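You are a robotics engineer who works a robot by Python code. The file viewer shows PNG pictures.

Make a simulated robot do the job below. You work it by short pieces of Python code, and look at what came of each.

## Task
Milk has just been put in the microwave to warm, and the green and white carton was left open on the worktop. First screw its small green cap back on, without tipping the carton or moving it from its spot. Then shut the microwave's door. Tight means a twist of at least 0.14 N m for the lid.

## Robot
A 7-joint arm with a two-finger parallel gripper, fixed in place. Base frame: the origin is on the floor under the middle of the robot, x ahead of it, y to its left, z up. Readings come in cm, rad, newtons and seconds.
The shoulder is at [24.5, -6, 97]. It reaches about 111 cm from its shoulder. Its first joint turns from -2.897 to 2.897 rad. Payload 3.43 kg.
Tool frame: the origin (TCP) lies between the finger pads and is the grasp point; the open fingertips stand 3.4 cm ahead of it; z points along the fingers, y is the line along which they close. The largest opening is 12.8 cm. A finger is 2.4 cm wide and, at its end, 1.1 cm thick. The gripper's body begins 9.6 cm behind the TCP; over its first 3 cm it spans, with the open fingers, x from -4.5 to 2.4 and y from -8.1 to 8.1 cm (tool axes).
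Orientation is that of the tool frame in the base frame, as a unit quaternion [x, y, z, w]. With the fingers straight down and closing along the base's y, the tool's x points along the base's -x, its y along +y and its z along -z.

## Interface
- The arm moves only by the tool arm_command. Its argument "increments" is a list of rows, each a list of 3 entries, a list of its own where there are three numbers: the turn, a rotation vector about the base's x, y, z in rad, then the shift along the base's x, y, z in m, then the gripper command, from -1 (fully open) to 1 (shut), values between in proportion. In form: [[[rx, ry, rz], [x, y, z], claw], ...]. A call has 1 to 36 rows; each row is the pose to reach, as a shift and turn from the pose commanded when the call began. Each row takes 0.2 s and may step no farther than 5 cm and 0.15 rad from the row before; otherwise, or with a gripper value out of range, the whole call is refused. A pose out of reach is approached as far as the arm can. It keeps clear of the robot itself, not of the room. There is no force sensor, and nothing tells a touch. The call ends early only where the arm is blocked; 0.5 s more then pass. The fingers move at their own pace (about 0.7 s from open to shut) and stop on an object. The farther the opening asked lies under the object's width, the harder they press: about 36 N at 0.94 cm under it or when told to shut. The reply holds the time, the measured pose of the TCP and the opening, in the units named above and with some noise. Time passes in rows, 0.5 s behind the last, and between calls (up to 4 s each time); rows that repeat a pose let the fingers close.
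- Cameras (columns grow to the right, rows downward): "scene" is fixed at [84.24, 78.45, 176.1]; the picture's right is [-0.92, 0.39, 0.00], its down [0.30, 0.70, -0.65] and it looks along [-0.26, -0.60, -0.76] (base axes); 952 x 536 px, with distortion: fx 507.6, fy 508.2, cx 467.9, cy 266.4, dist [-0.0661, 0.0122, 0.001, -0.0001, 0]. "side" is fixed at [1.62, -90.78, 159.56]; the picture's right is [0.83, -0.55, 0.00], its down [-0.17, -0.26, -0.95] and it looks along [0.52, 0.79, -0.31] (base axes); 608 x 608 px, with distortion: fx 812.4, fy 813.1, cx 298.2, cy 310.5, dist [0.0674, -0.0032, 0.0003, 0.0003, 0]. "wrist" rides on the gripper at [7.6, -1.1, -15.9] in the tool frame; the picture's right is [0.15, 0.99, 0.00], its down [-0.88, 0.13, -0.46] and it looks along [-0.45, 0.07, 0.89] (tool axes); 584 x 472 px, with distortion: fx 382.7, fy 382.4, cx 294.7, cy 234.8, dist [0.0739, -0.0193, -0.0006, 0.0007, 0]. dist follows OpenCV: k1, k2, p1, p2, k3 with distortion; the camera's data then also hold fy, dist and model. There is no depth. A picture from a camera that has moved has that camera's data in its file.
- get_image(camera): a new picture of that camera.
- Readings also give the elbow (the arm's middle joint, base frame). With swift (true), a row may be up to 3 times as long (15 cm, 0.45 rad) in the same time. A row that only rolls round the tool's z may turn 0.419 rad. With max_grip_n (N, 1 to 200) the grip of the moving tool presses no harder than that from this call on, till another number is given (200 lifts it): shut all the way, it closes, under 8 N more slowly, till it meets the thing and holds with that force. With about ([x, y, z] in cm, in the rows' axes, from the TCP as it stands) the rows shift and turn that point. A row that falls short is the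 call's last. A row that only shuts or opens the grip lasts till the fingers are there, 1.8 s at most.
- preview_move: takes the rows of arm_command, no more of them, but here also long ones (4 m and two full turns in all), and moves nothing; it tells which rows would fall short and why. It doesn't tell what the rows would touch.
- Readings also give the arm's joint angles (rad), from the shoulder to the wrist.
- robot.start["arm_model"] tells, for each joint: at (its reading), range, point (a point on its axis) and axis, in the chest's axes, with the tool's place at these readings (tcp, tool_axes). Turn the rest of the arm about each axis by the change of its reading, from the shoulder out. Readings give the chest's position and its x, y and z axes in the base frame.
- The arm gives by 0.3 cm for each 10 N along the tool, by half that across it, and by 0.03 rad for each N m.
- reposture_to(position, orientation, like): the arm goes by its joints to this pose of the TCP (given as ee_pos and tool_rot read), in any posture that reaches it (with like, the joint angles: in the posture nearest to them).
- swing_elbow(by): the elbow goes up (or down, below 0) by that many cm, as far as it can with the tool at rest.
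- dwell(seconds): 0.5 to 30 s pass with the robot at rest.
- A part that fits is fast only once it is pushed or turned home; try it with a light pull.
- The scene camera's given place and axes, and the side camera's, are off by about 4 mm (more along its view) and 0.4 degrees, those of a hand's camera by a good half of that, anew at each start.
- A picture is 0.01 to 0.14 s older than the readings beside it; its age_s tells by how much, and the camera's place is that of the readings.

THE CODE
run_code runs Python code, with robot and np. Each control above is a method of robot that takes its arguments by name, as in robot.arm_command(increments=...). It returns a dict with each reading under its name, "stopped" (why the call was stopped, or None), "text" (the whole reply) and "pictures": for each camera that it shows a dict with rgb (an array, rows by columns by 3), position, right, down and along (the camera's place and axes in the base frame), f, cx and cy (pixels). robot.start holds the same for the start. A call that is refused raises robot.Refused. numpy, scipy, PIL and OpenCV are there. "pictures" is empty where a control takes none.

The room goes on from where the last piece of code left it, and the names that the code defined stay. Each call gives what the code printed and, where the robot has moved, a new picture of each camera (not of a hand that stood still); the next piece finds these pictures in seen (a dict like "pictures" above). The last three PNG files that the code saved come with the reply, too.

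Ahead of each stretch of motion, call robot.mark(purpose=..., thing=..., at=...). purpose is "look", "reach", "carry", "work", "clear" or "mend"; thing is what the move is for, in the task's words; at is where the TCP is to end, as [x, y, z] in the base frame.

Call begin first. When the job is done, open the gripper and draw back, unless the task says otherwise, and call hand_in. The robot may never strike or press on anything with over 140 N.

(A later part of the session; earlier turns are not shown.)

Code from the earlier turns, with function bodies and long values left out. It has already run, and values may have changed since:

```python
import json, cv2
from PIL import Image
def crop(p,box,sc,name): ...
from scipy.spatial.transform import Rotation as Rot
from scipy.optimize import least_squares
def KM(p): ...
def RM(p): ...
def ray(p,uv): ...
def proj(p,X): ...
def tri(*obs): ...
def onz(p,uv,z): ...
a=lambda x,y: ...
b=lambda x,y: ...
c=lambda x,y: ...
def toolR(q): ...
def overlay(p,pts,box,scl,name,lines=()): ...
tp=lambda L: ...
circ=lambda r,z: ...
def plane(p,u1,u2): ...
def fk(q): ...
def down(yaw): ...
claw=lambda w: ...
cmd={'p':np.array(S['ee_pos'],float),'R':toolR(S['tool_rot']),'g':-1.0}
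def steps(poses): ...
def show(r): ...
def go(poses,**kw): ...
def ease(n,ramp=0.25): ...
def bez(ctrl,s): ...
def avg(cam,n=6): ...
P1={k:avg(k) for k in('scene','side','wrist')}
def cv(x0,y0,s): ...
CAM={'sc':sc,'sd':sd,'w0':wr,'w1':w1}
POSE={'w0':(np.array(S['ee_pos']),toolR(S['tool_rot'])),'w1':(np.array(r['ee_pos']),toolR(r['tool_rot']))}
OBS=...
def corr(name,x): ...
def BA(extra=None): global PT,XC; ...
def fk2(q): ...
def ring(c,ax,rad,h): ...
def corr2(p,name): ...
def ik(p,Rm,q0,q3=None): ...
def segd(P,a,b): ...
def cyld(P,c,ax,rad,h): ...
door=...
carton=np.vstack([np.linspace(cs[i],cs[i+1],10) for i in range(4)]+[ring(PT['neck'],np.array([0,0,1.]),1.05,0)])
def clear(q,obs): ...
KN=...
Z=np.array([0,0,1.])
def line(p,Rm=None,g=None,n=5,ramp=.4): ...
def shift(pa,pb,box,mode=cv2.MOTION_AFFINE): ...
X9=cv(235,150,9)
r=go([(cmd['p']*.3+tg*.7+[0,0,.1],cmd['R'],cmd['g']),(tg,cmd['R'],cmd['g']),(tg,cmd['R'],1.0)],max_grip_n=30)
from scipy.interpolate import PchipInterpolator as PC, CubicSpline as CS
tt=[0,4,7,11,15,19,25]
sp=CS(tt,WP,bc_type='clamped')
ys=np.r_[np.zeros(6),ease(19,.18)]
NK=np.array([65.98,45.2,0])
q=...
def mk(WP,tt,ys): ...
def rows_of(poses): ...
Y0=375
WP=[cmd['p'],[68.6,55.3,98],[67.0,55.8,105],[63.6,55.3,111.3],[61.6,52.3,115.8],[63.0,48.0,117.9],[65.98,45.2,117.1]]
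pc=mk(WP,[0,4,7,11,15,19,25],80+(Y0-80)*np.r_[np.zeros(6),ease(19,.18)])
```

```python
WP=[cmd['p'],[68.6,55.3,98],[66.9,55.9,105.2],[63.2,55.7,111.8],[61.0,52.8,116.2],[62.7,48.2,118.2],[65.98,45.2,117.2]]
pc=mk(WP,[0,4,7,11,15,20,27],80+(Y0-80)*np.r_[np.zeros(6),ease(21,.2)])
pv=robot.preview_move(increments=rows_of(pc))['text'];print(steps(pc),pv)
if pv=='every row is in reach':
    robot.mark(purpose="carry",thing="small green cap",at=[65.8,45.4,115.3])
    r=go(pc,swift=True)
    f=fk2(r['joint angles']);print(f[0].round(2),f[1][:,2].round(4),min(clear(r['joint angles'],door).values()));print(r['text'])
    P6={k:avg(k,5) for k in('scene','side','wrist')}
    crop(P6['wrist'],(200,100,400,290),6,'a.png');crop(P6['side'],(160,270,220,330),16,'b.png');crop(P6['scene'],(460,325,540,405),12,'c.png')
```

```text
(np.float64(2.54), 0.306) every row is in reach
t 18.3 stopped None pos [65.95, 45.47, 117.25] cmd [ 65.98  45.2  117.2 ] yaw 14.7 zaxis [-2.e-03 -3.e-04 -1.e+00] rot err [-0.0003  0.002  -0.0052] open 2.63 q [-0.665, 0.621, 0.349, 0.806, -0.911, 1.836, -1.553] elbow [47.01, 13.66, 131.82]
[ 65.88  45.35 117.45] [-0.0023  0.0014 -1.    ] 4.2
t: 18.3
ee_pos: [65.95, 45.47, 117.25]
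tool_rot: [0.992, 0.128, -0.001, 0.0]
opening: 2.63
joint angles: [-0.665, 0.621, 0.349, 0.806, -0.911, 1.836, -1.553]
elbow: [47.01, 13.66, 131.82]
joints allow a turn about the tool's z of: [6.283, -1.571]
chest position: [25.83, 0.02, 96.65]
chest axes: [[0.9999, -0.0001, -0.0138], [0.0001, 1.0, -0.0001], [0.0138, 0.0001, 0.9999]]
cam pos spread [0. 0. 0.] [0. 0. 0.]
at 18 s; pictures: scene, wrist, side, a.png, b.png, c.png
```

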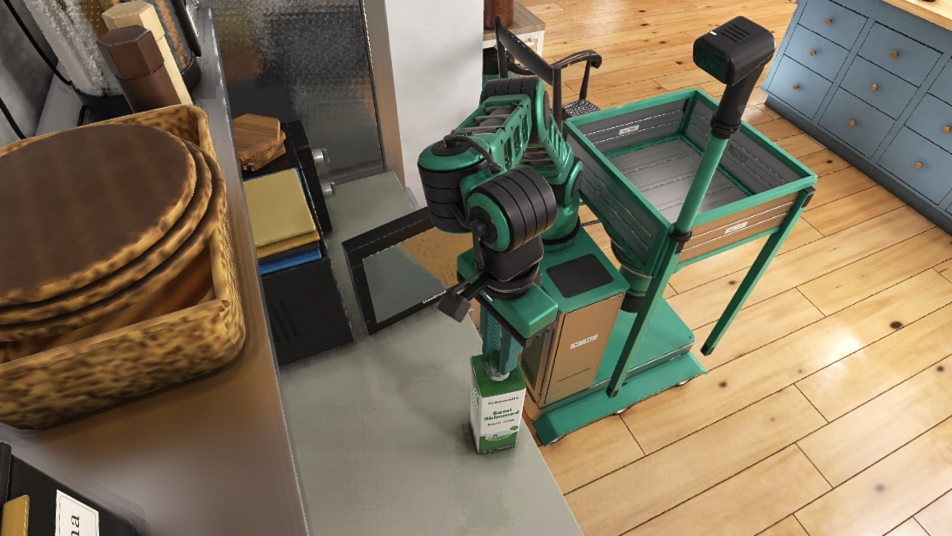

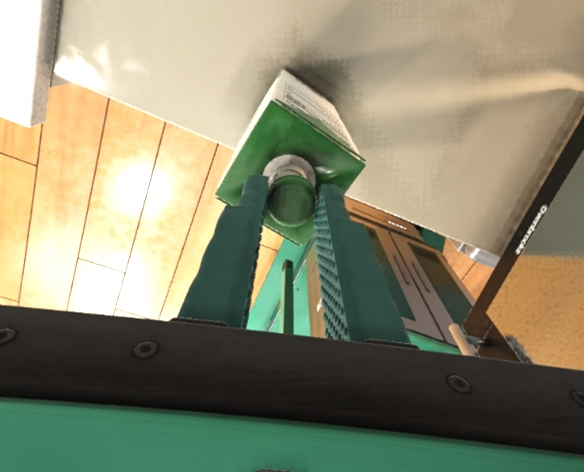

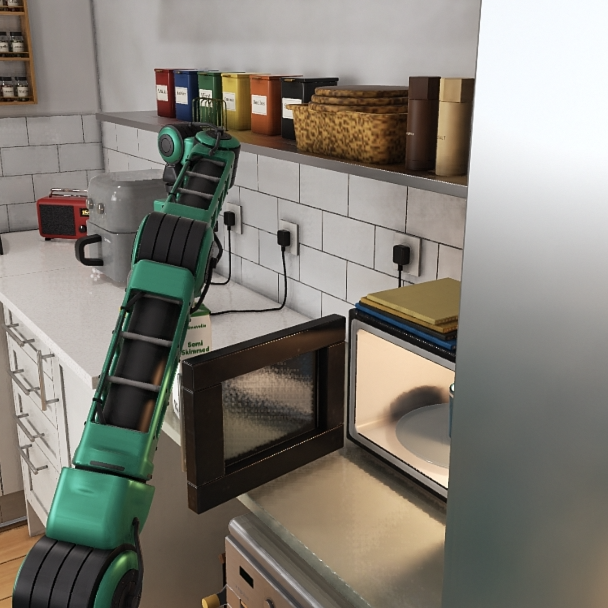

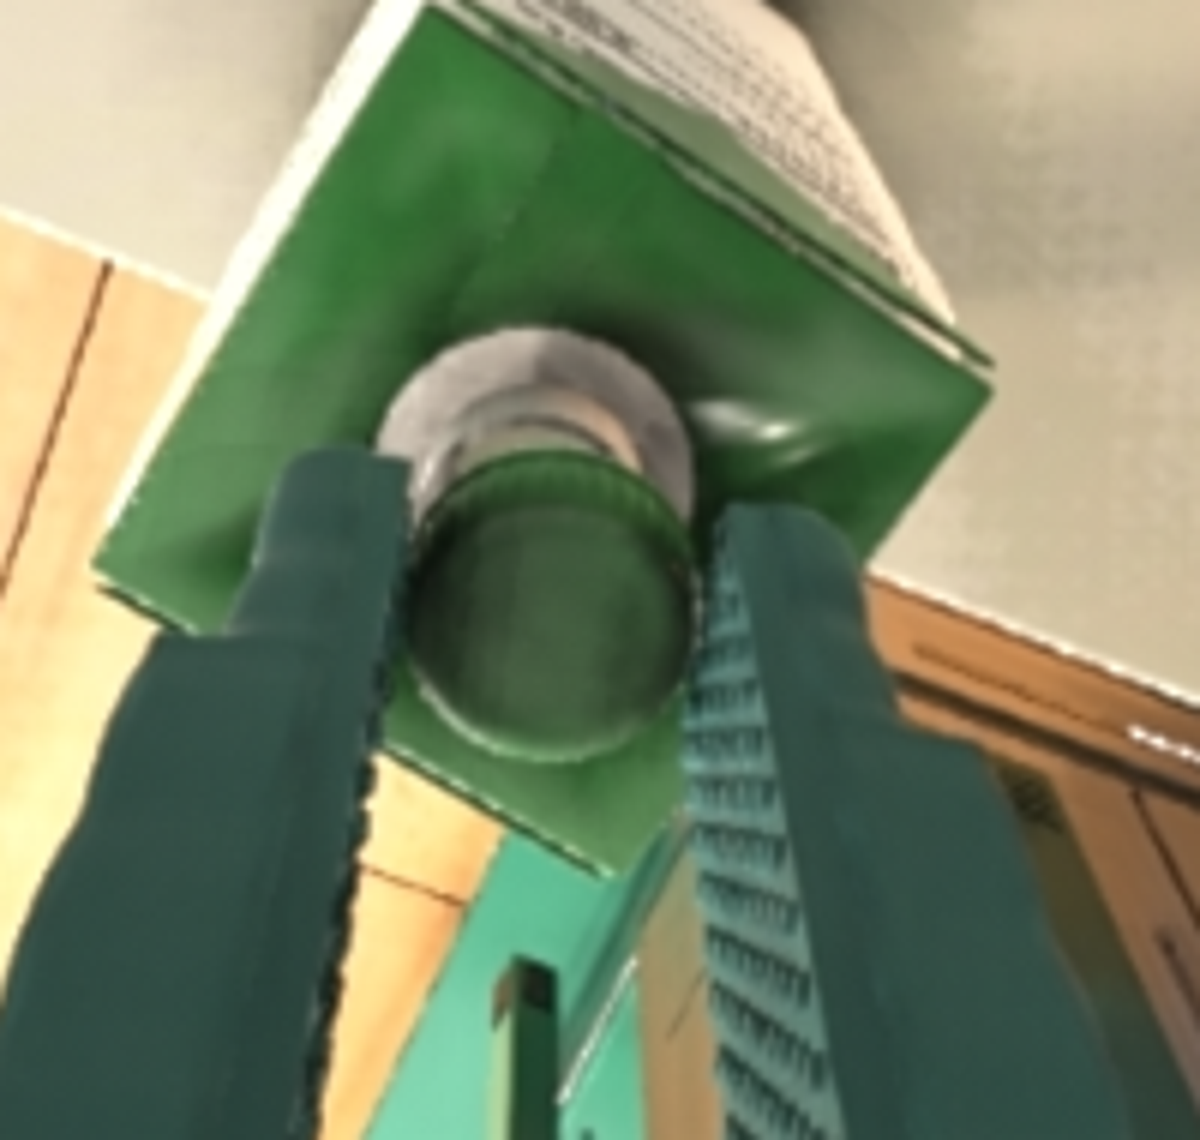

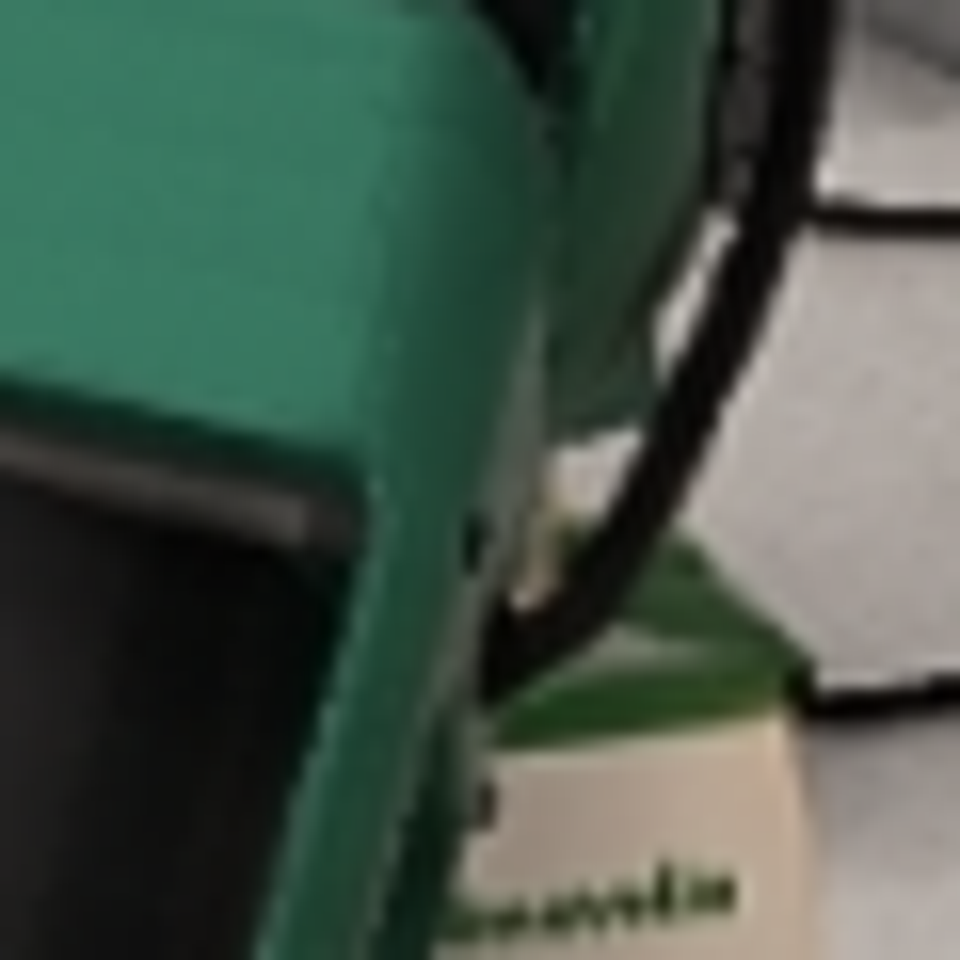

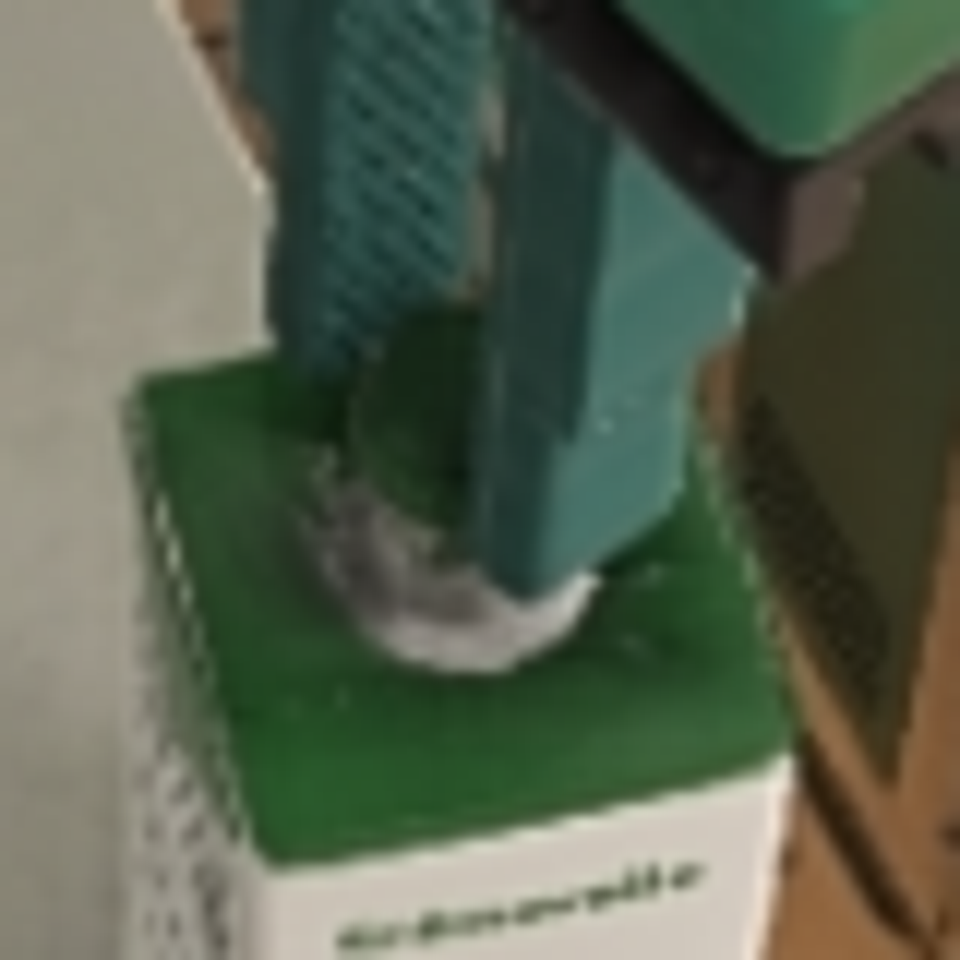

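```python
w6=P6['wrist'];CAM['w6']=w6;POSE['w6']=(np.array(r['ee_pos']),toolR(r['tool_rot']))
Y6=cv(200,100,6)
OBS['c++']=OBS['c++'][:3]+[('w6',Y6(430,8),1)];OBS['c+-']=OBS['c+-'][:2]+[('w6',Y6(992,392),1)]
OBS['c-+']=OBS['c-+'][:4]+[('w6',Y6(92,565),1)];OBS['c--']=OBS['c--'][:4]+[('w6',Y6(612,875),1)]
OBS['b++']=OBS['b++'][:3]+[('w6',(283.5,68.5),1.2)]
OBS['cap']=OBS['cap'][:3]+[('w3',X9(524,487),.5)]
WN=['w0','w1','w2','w3','w6']
def corrw(name,x):
    p=dict(CAM[name])
    if name[0]!='w':return corr(name,x)
    p=corr(name,x);i=18+6*WN.index(name);T=POSE[name][0];Q=Rot.from_rotvec(x[i+3:i+6]).as_matrix()
    p['position']=T+x[i:i+3]+Q@(p['position']-T)
    for k in('right','down','along'):p[k]=Q@p[k]
    return p
def posew(name,x):
    i=18+6*WN.index(name);return POSE[name][0]+x[i:i+3],Rot.from_rotvec(x[i+3:i+6]).as_matrix()@POSE[name][1]
def BA2():
    global XC,PT
    names=list(OBS);X0=[PT[n] for n in names];M=18+6*len(WN)
    sg=np.array(([.4]*3+[.006]*3)*2+[.2]*3+[.004]*3+([.06]*3+[.0015]*3)*len(WN))
    def res(x):
        C={n:corrw(n,x) for n in WN+['sc','sd']};o=[x[:M]/sg];D={}
        for i,n in enumerate(names):
            X=x[M+3*i:M+3+3*i];D[n]=X
            for c,uv,s in OBS[n]:o.append((proj(C[c],X)[0]-uv)/s)
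        for c,ps,tpt,uv,s in KN:
            T,R=posew(ps,x);o.append((proj(C[c],T+R@np.array(tpt))[0]-uv)/(np.array([2.5,1])*s if c[0]=='w' else s))
        zs=[D[n][2] for n in('c--','c-+','c+-','c++')];o.append((zs-np.mean(zs))/.05)
        o.append((D['c-+']-D['b-+'])[:2]/.15);o.append((D['c++']-D['b++'])[:2]/.15);o.append((D['ht']-D['hb'])[:2]/.1)
        o.append([(D['cap'][2]-90.1)/.12,(D['b++'][2]-89.05)/.15,(D['b-+'][2]-89.05)/.15])
        o.append((D['neck']-np.mean([D[n] for n in('c--','c-+','c+-','c++')],0))[:2]/.05)
        return np.concatenate(o)
    s=least_squares(res,np.r_[np.zeros(M),np.ravel(X0)],loss='soft_l1');XC=s.x[:M]
    sd_=np.sqrt(np.diag(np.linalg.inv(s.jac.T@s.jac)))
    PT={n:s.x[M+3*i:M+3+3*i] for i,n in enumerate(names)}
    print('cam corr',XC.round(4).reshape(-1,3).tolist(),'rms',np.sqrt(np.mean(s.fun**2)).round(2))
    C={n:corrw(n,XC) for n in WN+['sc','sd']}
    for i,n in enumerate(names):print(n,PT[n].round(2),sd_[M+3*i:M+3+3*i].round(2),[(c,(proj(C[c],PT[n])[0]-uv).round(1).tolist()) for c,uv,_ in OBS[n]])
BA2()
C6c=corrw('w6',XC);T,R=posew('w6',XC);nk=PT['neck']
capz=2.68
X=onz(C6c,Y6(553,634),T[2]-capz);print('cap top centre',X,'tool',(R.T@(X-T)).round(2),'neck',nk.round(2),'neck in tool',(R.T@(nk-T)).round(2))
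overlay(C6c,[X,nk],(250,145,335,240),11,'a.png',[ring(X,Z,1.2,0),ring(X,Z,1.3,-1.1),ring(nk,Z,1.02,0),ring(nk,Z,1.52,-1.1)])
overlay(corrw('w1',XC),[nk],(265,285,325,340),15,'b.png',[ring(nk,Z,1.02,0),ring(nk,Z,1.52,-1.1)])
overlay(corrw('sc',XC),[X,nk]+list(tp([[sx*1.2,sy*1.3,3.4] for sx in(-1,1) for sy in(-1,1)])),(475,340,525,390),18,'c.png',[ring(X,Z,1.2,0),ring(X,Z,1.3,-1.1),ring(nk,Z,1.52,-1.1)])
```

```text
cam corr [[0.2579, -0.2275, 0.1605], [-0.0081, 0.0035, 0.0029], [0.0159, -0.0878, 0.0188], [0.0004, -0.001, 0.0018], [0.1289, 0.0919, 0.0963], [-0.005, -0.0026, -0.0007], [0.0136, 0.0138, 0.0082], [-0.0, -0.0009, -0.0004], [0.0719, 0.0777, -0.0332], [0.0009, -0.0006, 0.0002], [-0.0259, -0.013, 0.0125], [-0.0001, 0.0001, -0.0], [-0.047, -0.0181, 0.0077], [-0.0, 0.0001, 0.0], [-0.0038, -0.0269, 0.0229], [0.0002, -0.0, 0.0001]] rms 0.61
neck [ 65.98  45.67 112.29] [0.06 0.07 0.11] [('sc', [0.3, -0.3]), ('sd', [0.3, -0.2]), ('w1', [0.1, -0.2])]
c-- [ 62.15  43.11 111.08] [0.07 0.07 0.1 ] [('sc', [-0.4, 0.1]), ('sd', [-0.9, 0.3]), ('w0', [0.4, 0.5]), ('w1', [0.3, 0.1]), ('w6', [0.3, 0.6])]
c-+ [ 63.35  49.45 111.07] [0.07 0.07 0.11] [('sc', [0.1, 0.6]), ('sd', [0.3, -0.4]), ('w0', [-0.5, 0.9]), ('w1', [-0.2, 0.5]), ('w6', [-0.2, 0.6])]
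c+- [ 68.62  41.91 111.1 ] [0.07 0.08 0.11] [('sc', [-0.0, -0.1]), ('sd', [-0.3, 0.5]), ('w6', [0.2, -0.2])]
c++ [ 69.77  48.26 111.11] [0.07 0.07 0.11] [('sc', [-0.0, 0.4]), ('sd', [0.2, 0.1]), ('w1', [-0.7, -0.3]), ('w6', [0.3, -0.2])]
cap [69.11 55.08 90.  ] [0.06 0.07 0.14] [('sc', [0.1, 0.1]), ('w1', [0.2, 0.0]), ('w2', [0.0, 0.1]), ('w3', [-0.1, 0.1])]
b-+ [63.39 49.46 89.06] [0.1  0.11 0.14] [('sc', [0.1, -0.8]), ('w1', [0.3, -0.6]), ('w0', [-1.5, 0.1])]
b-- [62.44 43.58 88.53] [0.24 0.19 0.51] [('w0', [0.2, -0.4]), ('w1', [0.5, 1.3])]
ht [ 50.46  16.73 111.14] [0.11 0.11 0.16] [('sc', [0.4, -0.1]), ('w0', [0.3, -0.4]), ('sd', [1.3, -0.5])]
hb [50.41 16.77 94.14] [0.13 0.13 0.21] [('sc', [0.7, -0.2]), ('w0', [-0.4, 1.2]), ('sd', [0.6, 0.5])]
dfto [ 48.84  12.33 114.95] [0.18 0.26 0.17] [('sc', [0.1, -0.0]), ('sd', [0.0, 0.0])]
dfti [ 49.19   9.69 115.12] [0.19 0.27 0.17] [('sc', [-0.6, -0.0]), ('sd', [-0.4, 0.0])]
dhto [ 80.39  17.88 115.14] [0.17 0.23 0.2 ] [('sc', [-0.3, -0.1]), ('sd', [-0.3, 0.1])]
dhti [ 81.    15.35 115.16] [0.17 0.24 0.2 ] [('sc', [-0.1, -0.0]), ('sd', [-0.1, 0.0])]
dfbo [48.87 12.51 90.24] [0.17 0.18 0.24] [('w0', [-0.0, 0.0]), ('sd', [-0.0, 0.0])]
dfbi [49.24  9.95 90.42] [0.17 0.18 0.24] [('w0', [-0.0, 0.1]), ('sd', [-0.1, 0.0])]
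dhbo [80.54 17.95 90.59] [0.23 0.31 0.45] [('sc', [0.3, 0.3]), ('w0', [-0.7, 0.5])]
mwt [ 83.88  17.98 115.24] [0.24 0.32 0.27] [('sc', [0.5, 0.2]), ('sd', [0.5, -0.2])]
mwb [83.89 17.89 90.4 ] [0.21 0.25 0.29] [('sc', [-0.0, -0.0]), ('sd', [-0.0, 0.0])]
b++ [69.81 48.21 89.01] [0.07 0.09 0.13] [('w2', [-0.3, 0.2]), ('sc', [-0.1, -0.2]), ('w1', [0.1, 0.1]), ('w6', [-0.9, -0.6])]
cap top centre [ 65.93  45.43 114.59] tool [-0.01  0.01  2.68] neck [ 65.98  45.67 112.29] neck in tool [ 0.1  -0.21  4.98]
at 18 s; pictures: a.png, b.png, c.png
```

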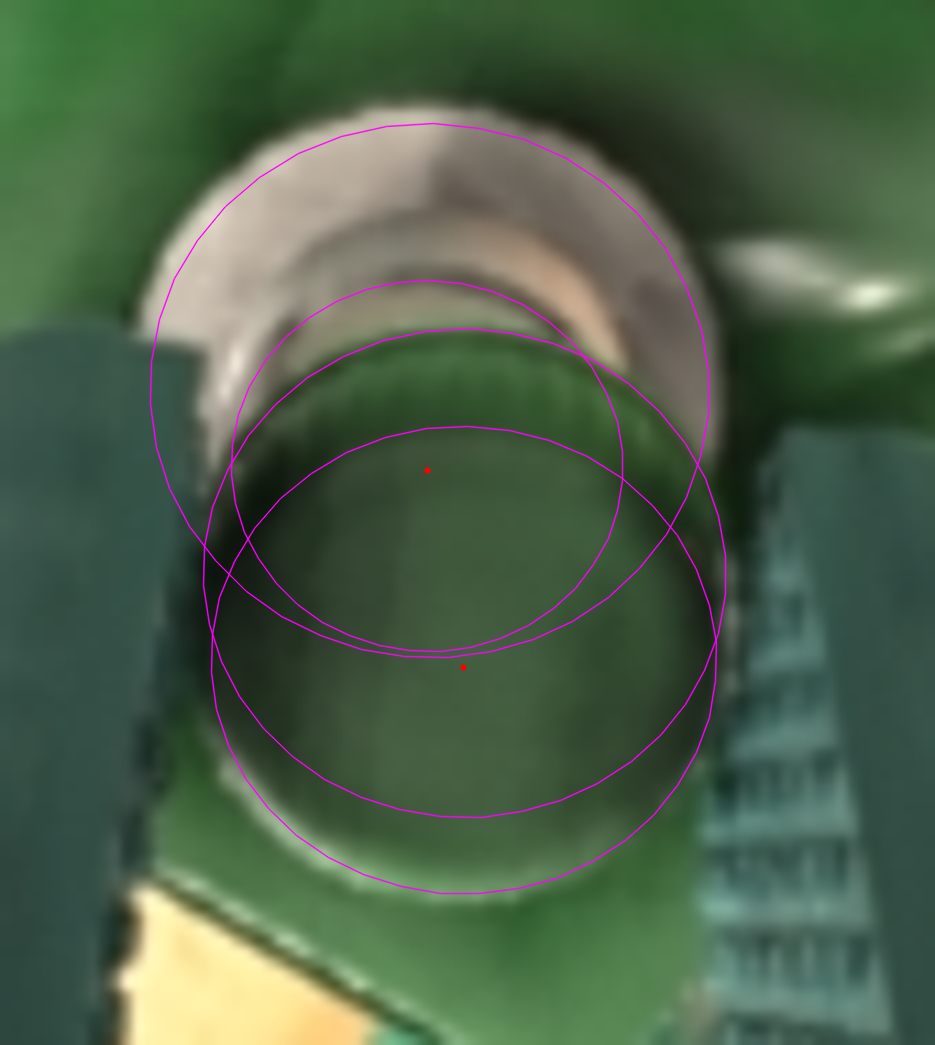

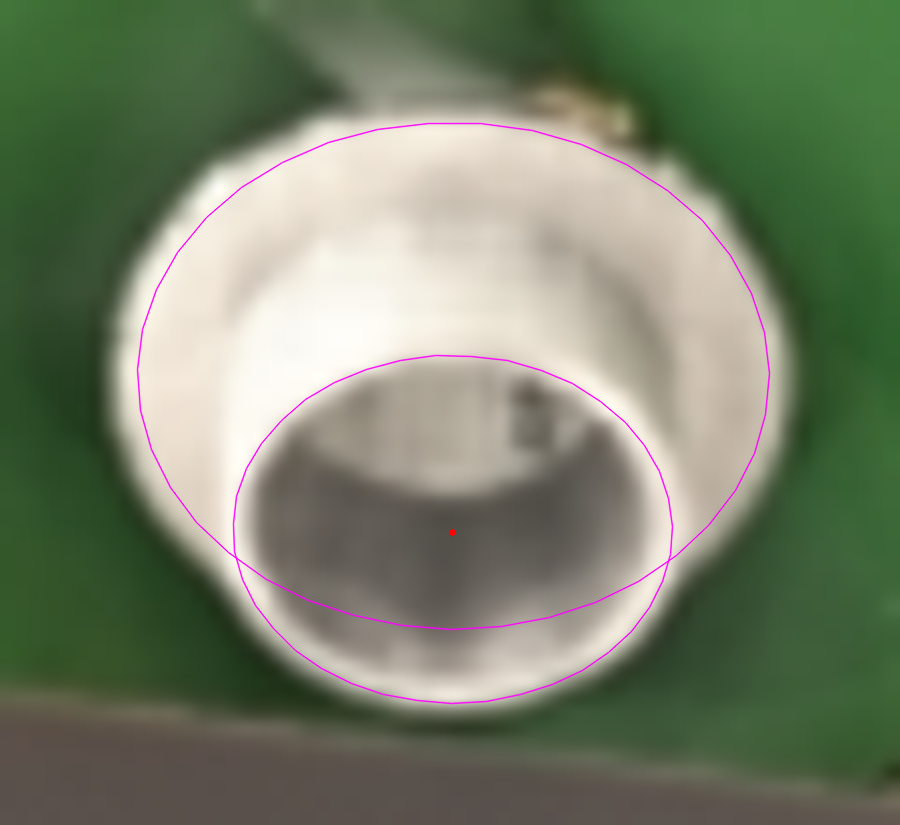

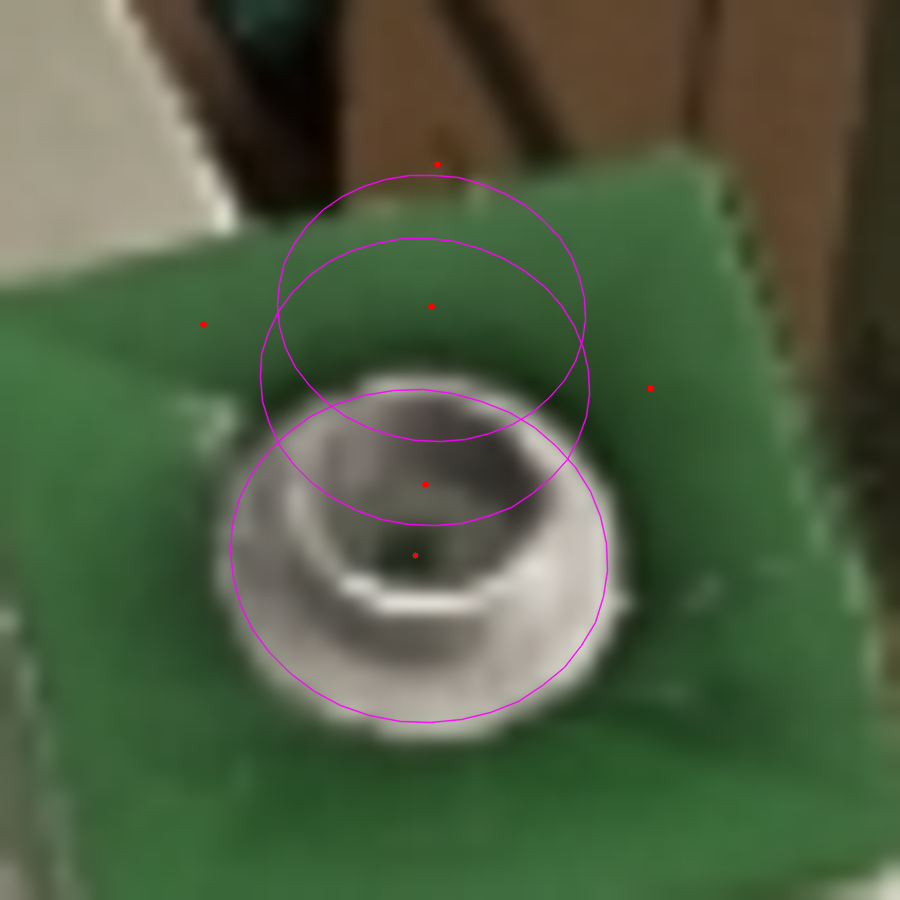

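```python
robot.mark(purpose="carry",thing="small green cap",at=[66.0,45.7,115.4])
Rm=cmd['R']
ps=[([66.02,45.38,117.05],Rm,1),([66.03,45.44,116.7],Rm,1),([66.03,45.44,116.3],Rm,1),([66.03,45.44,115.9],Rm,1),([66.03,45.44,115.55],Rm,1),([66.03,45.44,115.3],Rm,1)]
r=go([(np.array(p),a_,b_) for p,a_,b_ in ps])
def wcam(w,r):
    CAM['wt']=w;POSE['wt']=(np.array(r['ee_pos']),toolR(r['tool_rot']));return corr('wt',XC)
CORN=[PT[k] for k in('c--','c-+','c++','c+-','c--')]
def check(r,tag):
    f=fk2(r['joint angles']);print('fk',f[0].round(2),f[1][:,2].round(4),'door',min(clear(r['joint angles'],door).values()))
    P={k:avg(k,4) for k in('scene','side','wrist')};globals()['P'+tag]=P
    T=np.array(r['ee_pos']);R=toolR(r['tool_rot']);X=T+R@[0,0,2.68]
    overlay(wcam(P['wrist'],r),[X],(190,100,400,300),5,'a.png',[ring(X,Z,1.2,0),ring(X,Z,1.3,-1.1),ring(nk,Z,1.6,-1.1),CORN])
    im=np.hstack([P1['scene']['rgb'][335:465,460:540],P['scene']['rgb'][335:465,460:540]]);Image.fromarray(im).resize((1120,910),Image.BICUBIC).save('b.png')
    im=np.hstack([P1['side']['rgb'][275:365,160:220],P['side']['rgb'][275:365,160:220]]);Image.fromarray(im).resize((1200,900),Image.BICUBIC).save('c.png')
    print('carton front in scene',shift(P1['scene'],P['scene'],(478,398,524,452),cv2.MOTION_TRANSLATION)[:2],'cap in wrist',shift(w6,P['wrist'],(276,185,310,228),cv2.MOTION_TRANSLATION)[:2])
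    return P
P7=check(r,'7')
```

```text
t 19.6 stopped None pos [65.87, 45.52, 115.6] cmd [ 66.03  45.44 115.3 ] yaw 15.17 zaxis [-0.0022  0.0017 -1.    ] rot err [0.0017 0.0022 0.003 ] open 2.63 q [-0.682, 0.62, 0.288, 0.846, -0.984, 1.78, -1.513] elbow [46.57, 13.67, 131.88]
fk [ 65.9   45.56 115.55] [-2.7e-03  9.0e-04 -1.0e+00] door 4.3
cam pos spread [0. 0. 0.] [0. 0. 0.]
carton front in scene (0.989, array([ 0.08, -0.31])) cap in wrist (0.878, array([-0.32, -1.04]))
at 20 s; pictures: scene, wrist, side, a.png, b.png, c.png
```

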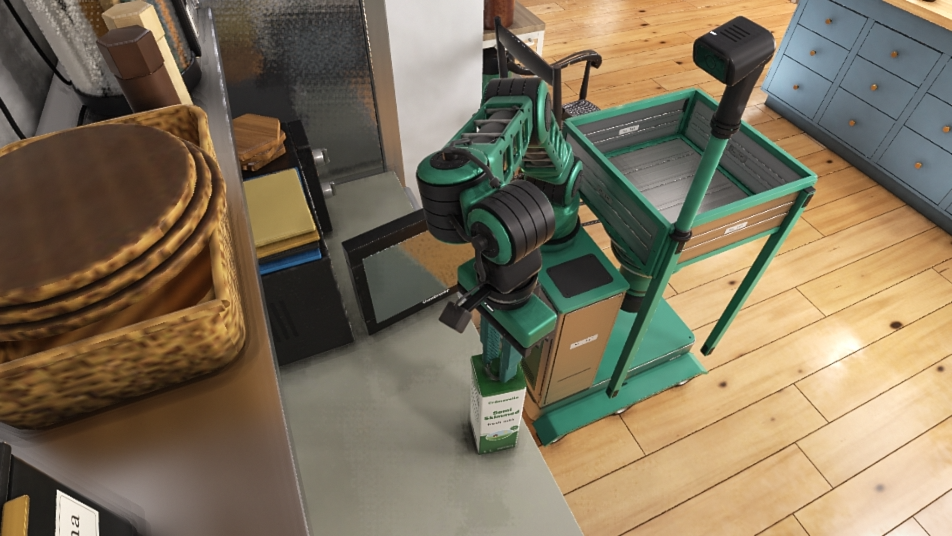

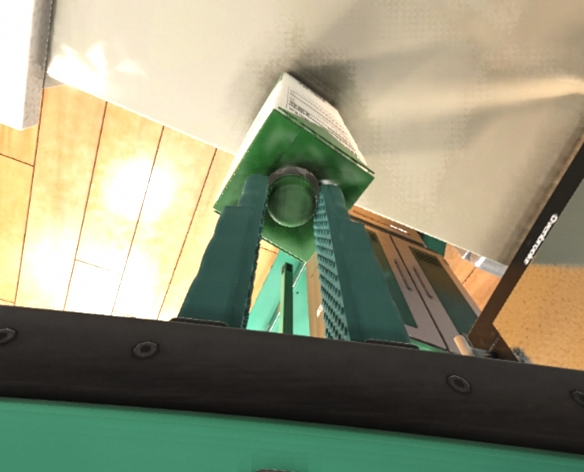

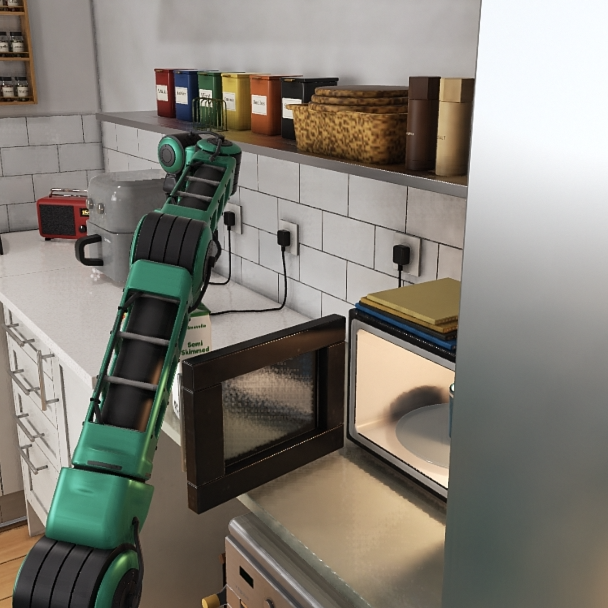

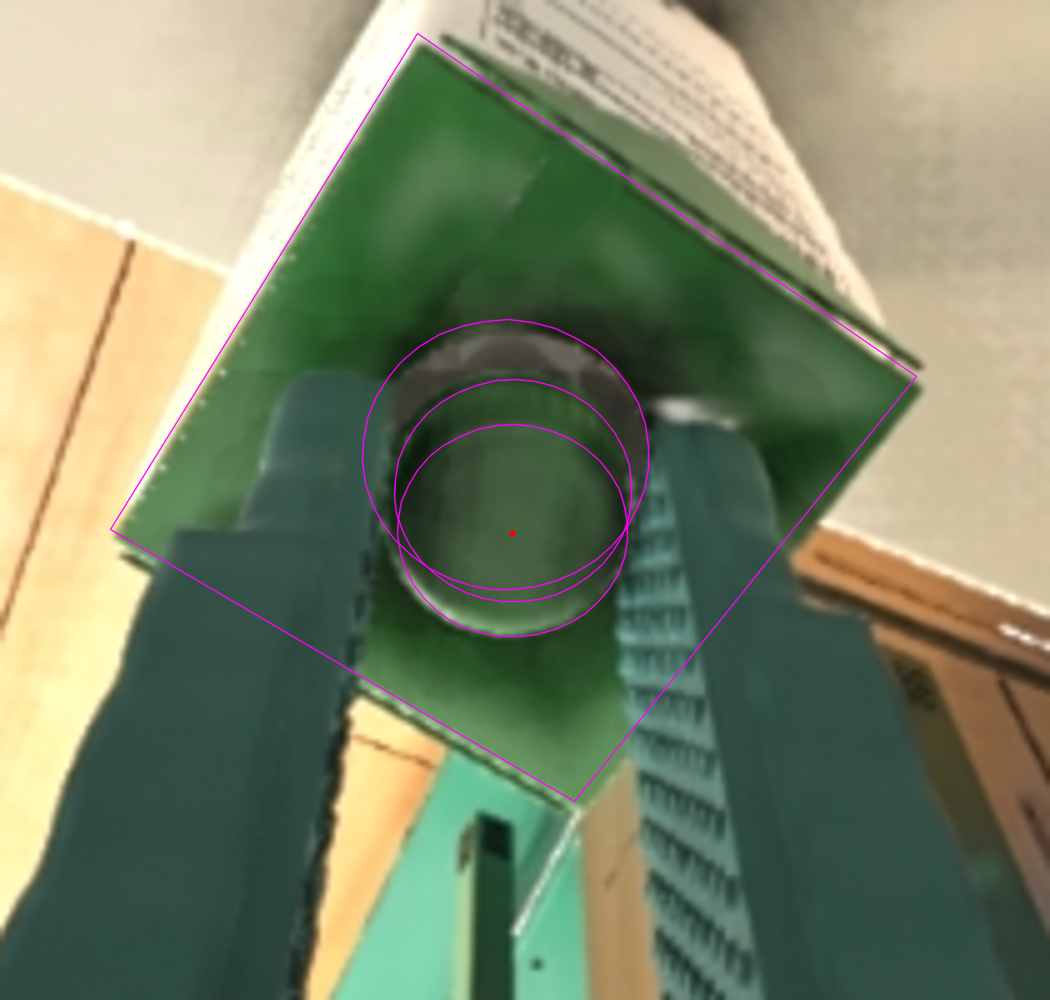

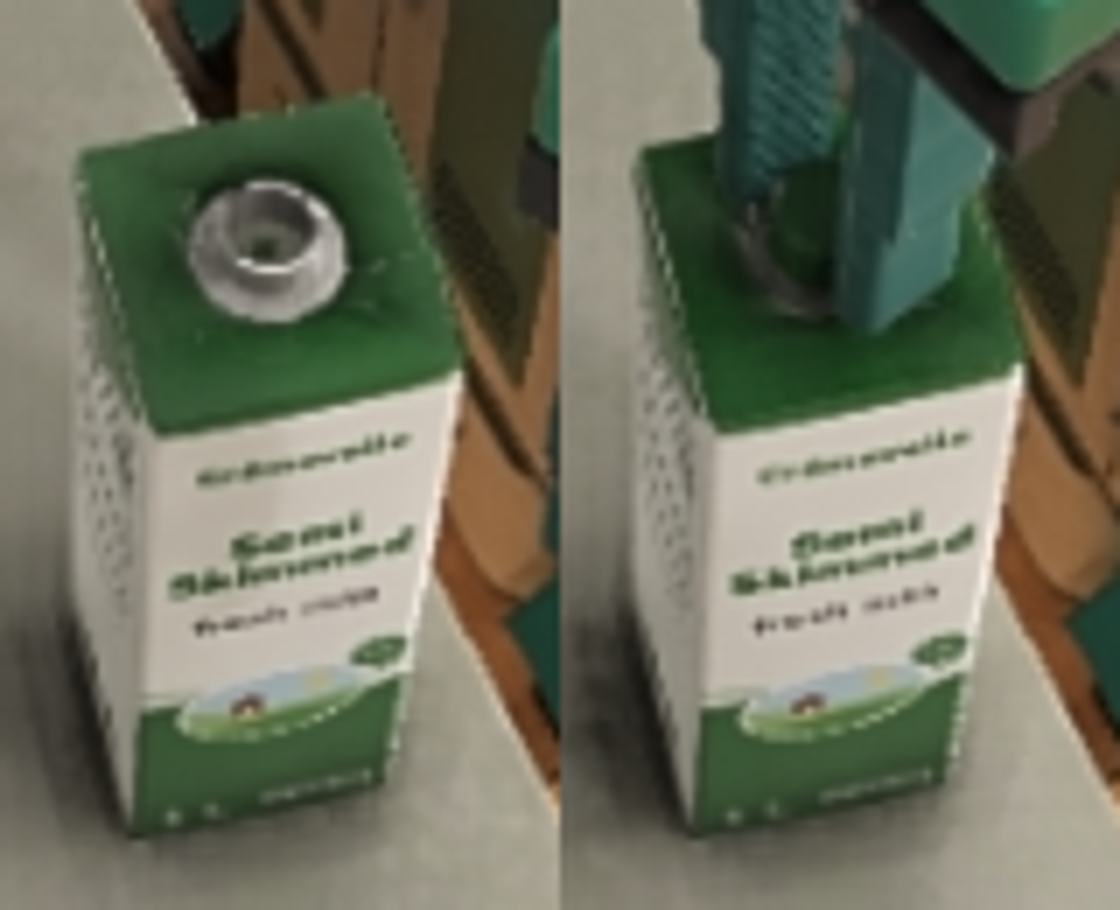

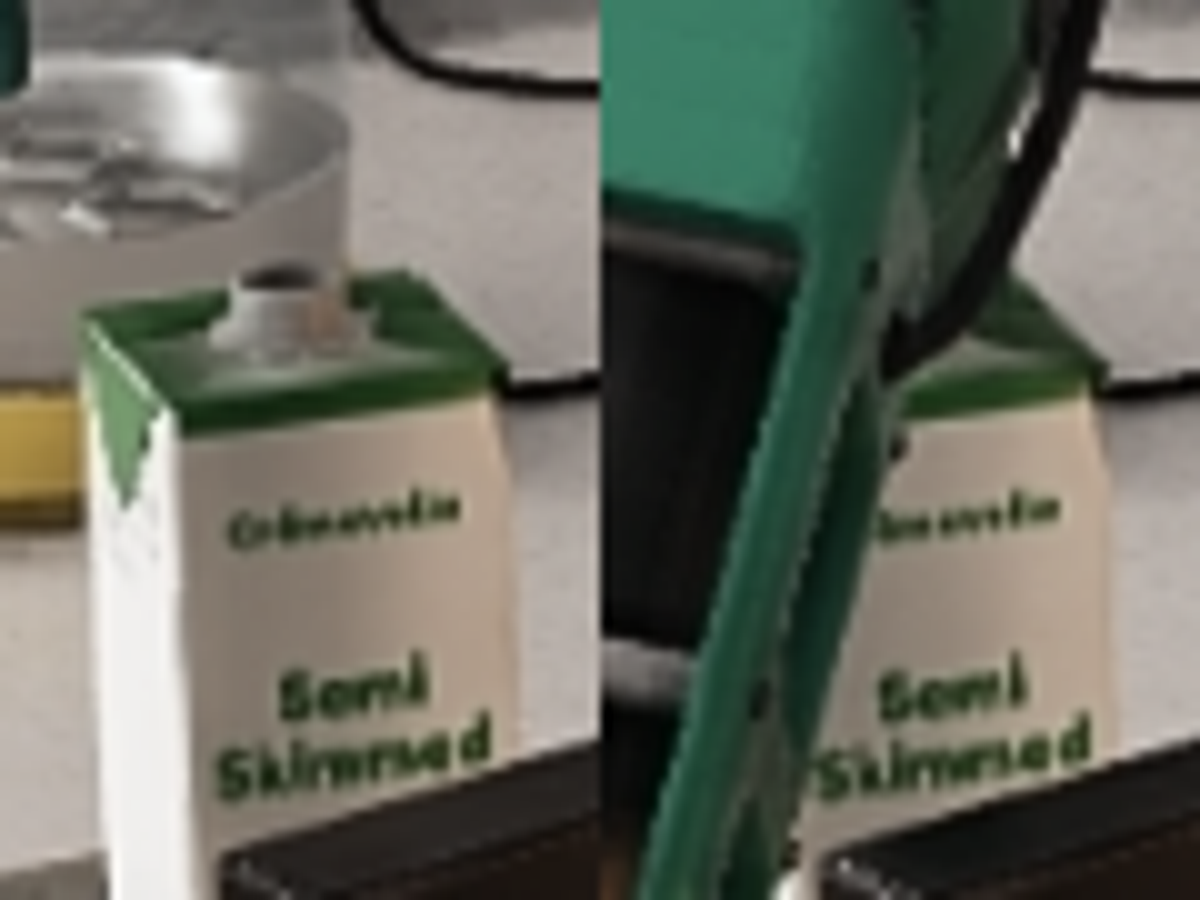

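```python
yaw=Y0
def turn(dyaw,p,n,ramp=.15,**kw):
    global yaw
    p0=cmd['p'].copy();p=np.array(p,float);ps=[]
    for i,s in enumerate(ease(n,ramp)):
        u=min(1,(i+1)/3)
        ps.append((np.r_[p0[:2]+(p[:2]-p0[:2])*u,p0[2]+(p[2]-p0[2])*(.5*u+.5*s)],down(yaw-dyaw*s),1.0))
    pv=robot.preview_move(increments=rows_of(ps))['text'];print(steps(ps),pv)
    assert pv=='every row is in reach'
    r=go(ps,**kw);yaw-=dyaw;return r
robot.mark(purpose="work",thing="small green cap",at=[66.0,45.7,115.2])
r=turn(150,[66.12,45.54,114.85],21,max_grip_n=200)
P8=check(r,'8')
```

```text
(np.float64(0.1), 0.147) every row is in reach
t 24.4 stopped None pos [65.87, 45.78, 115.44] cmd [ 66.12  45.54 114.85] yaw -134.97 zaxis [-8.0e-04  1.8e-03 -1.0e+00] rot err [0.0018 0.0008 0.0005] open 2.62 q [-0.956, 0.485, -0.033, 1.04, 0.155, 1.607, -0.014] elbow [38.89, 14.24, 135.55]
fk [ 65.98  45.65 115.45] [ 4.0e-04  2.3e-03 -1.0e+00] door 10.0
cam pos spread [0. 0. 0.] [0. 0. 0.]
carton front in scene (0.991, array([ 0.04, -0.05])) cap in wrist (0.269, array([-2.27, -0.87]))
at 24 s; pictures: scene, wrist, side, a.png, b.png, c.png
```

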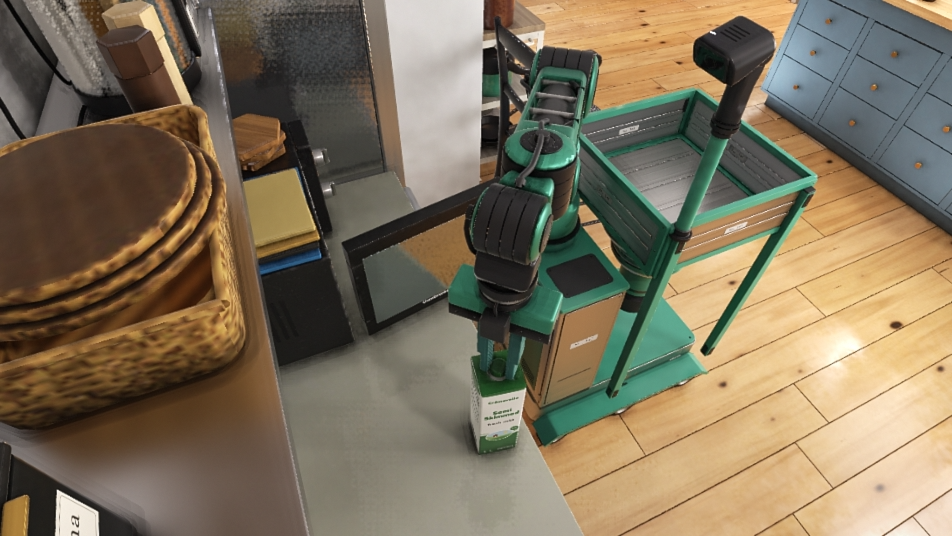

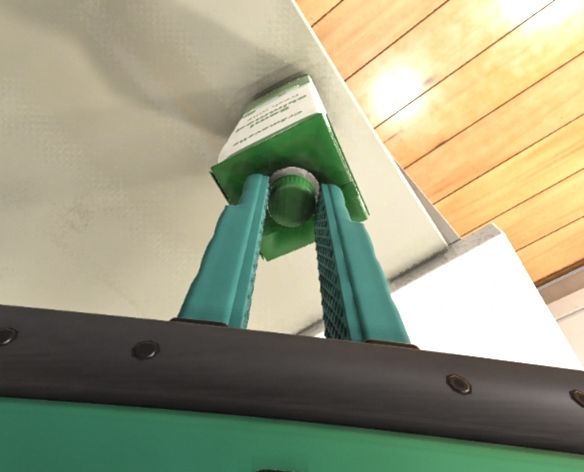

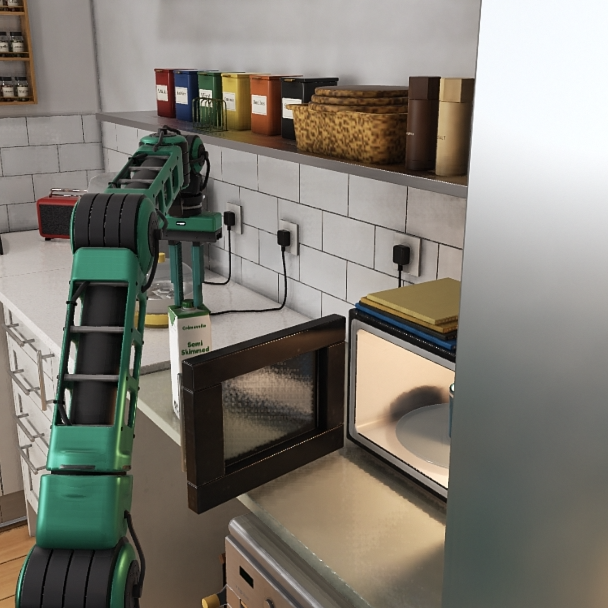

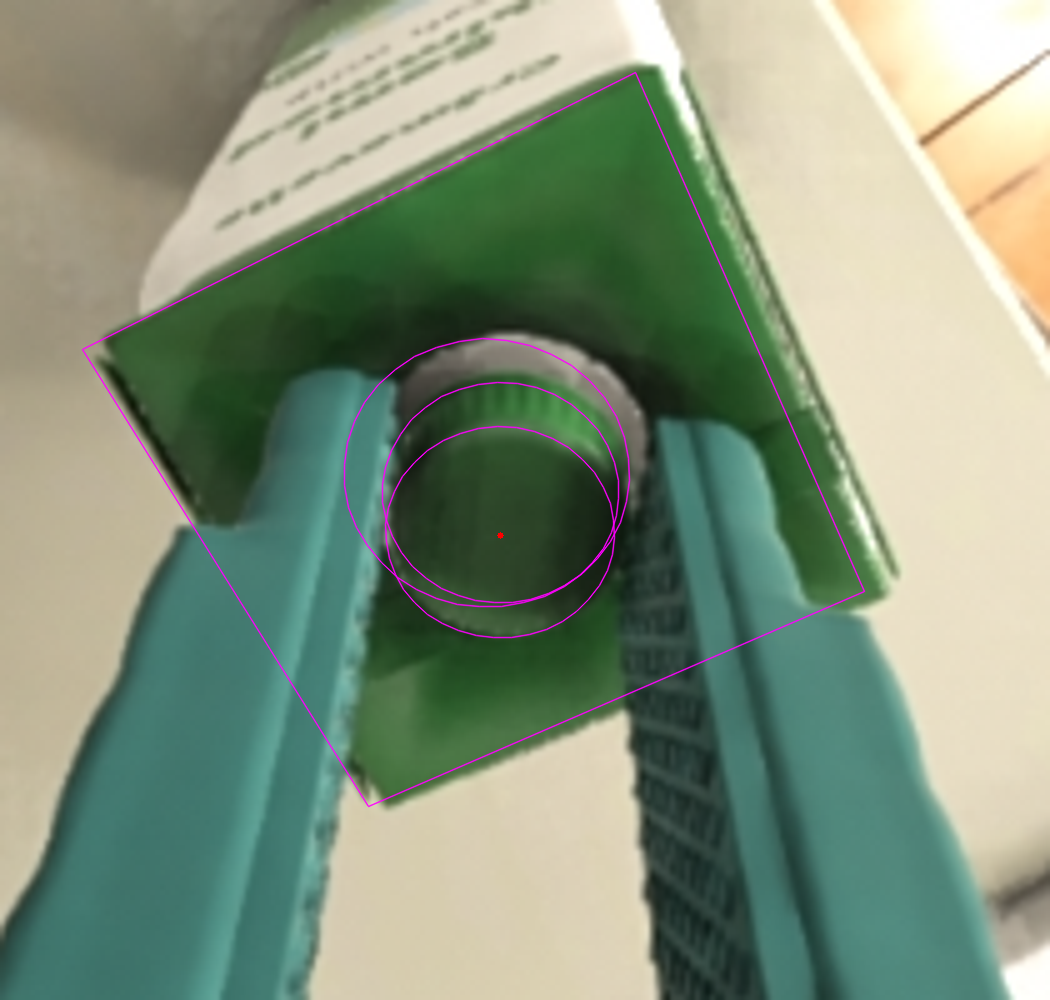

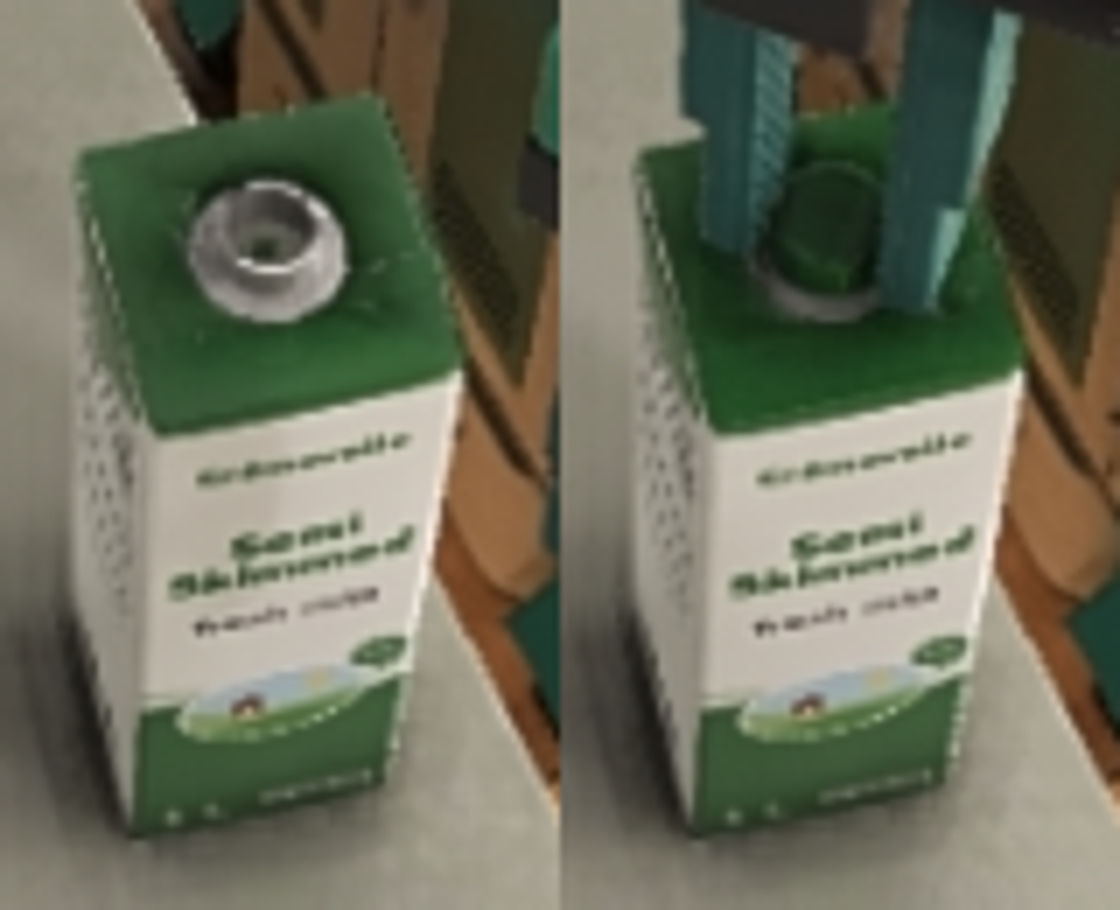

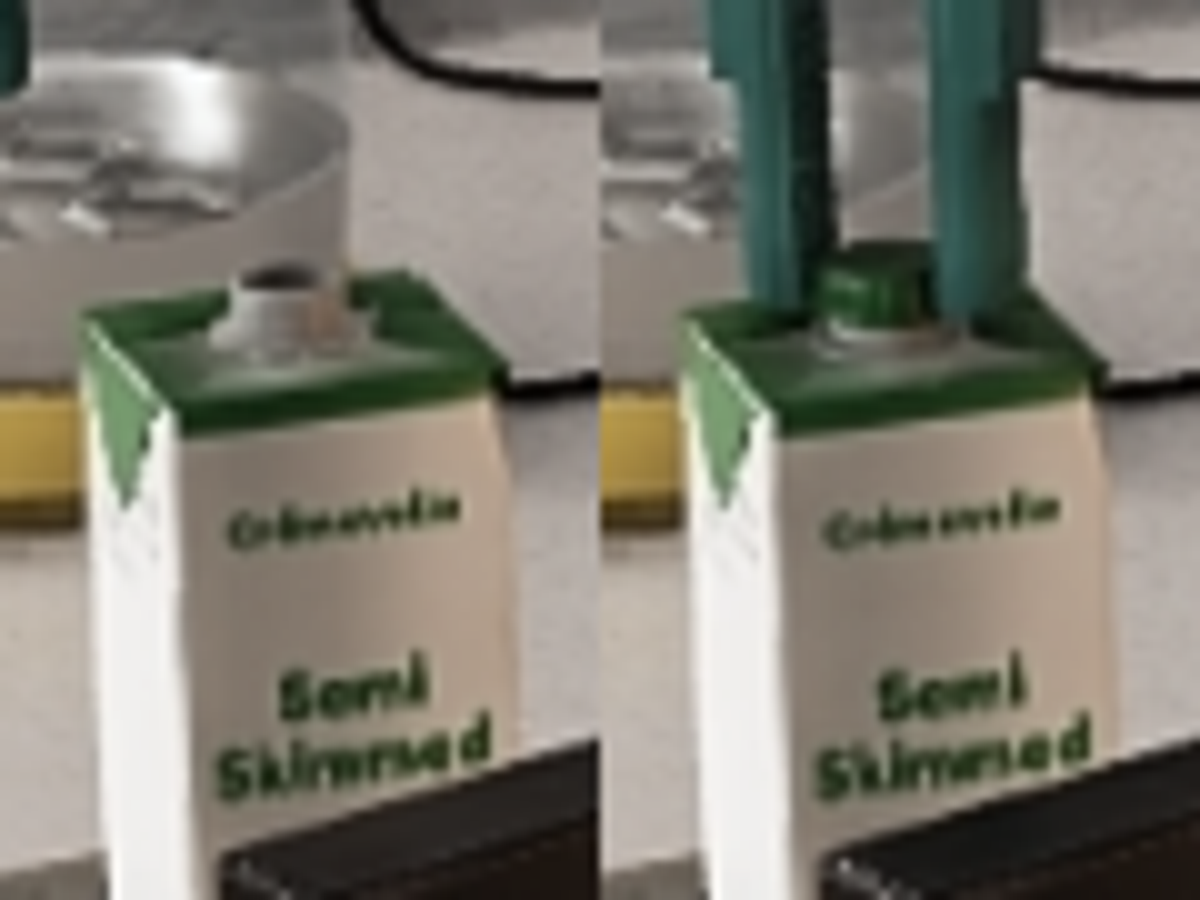

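```python
def carton_turn():
    p=avg('scene',3);out=[]
    for box in((480,432,517,451),(480,398,521,426)):
        try:
            cc,d,_=shift(P1['scene'],p,box,cv2.MOTION_TRANSLATION);out.append((cc,d.tolist()))
        except Exception as e: out.append((0,[99,99]))
    return out
r=turn(100,[66.12,45.54,114.78],15,ramp=.2)
print(carton_turn())
P9=check(r,'9')
```

```text
(np.float64(0.01), 0.145) every row is in reach
t 27.6 stopped None pos [65.88, 45.68, 115.28] cmd [ 66.12  45.54 114.78] yaw 125.33 zaxis [ 0.0045  0.0044 -1.    ] rot err [ 0.0044 -0.0045  0.0058] open 2.62 q [-1.134, 0.597, -0.243, 0.883, 0.934, 1.724, 0.962] elbow [37.48, 19.99, 132.5]
[(0.993, [-0.21, 0.06]), (0.937, [-0.31, 0.05])]
fk [ 65.97  45.56 115.32] [ 0.0044  0.0028 -0.9999] door 9.6
cam pos spread [0. 0. 0.] [0. 0. 0.]
Traceback (most recent call last):
  File "code26", line 11, in <module>
    P9=check(r,'9')
  File "code24", line 16, in check
    print('carton front in scene',shift(P1['scene'],P['scene'],(478,398,524,452),cv2.MOTION_TRANSLATION)[:2],'cap in wrist',shift(w6,P['wrist'],(276,185,310,228),cv2.MOTION_TRANSLATION)[:2])
                                                                                                                            ~~~~~^^^^^^^^^^^^^^^^^^^^^^^^^^^^^^^^^^^^^^^^^^^^^^^^^^^^^^^^
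  File "code16", line 8, in shift
    cc,W=cv2.findTransformECC(A[y0:y1,x0:x1],B,W,mode,(3,200,1e-6),None,3)
         ~~~~~~~~~~~~~~~~~~~~^^^^^^^^^^^^^^^^^^^^^^^^^^^^^^^^^^^^^^^^^^^^^
cv2.error: OpenCV(4.12.0) /io/opencv/modules/video/src/ecc.cpp:589: error: (-7:Iterations do not converge) The algorithm stopped before its convergence. The correlation is going to be minimized. Images may be uncorrelated or non-overlapped in function 'findTransformECC'
at 28 s; pictures: scene, wrist, side, a.png, b.png, c.png
```

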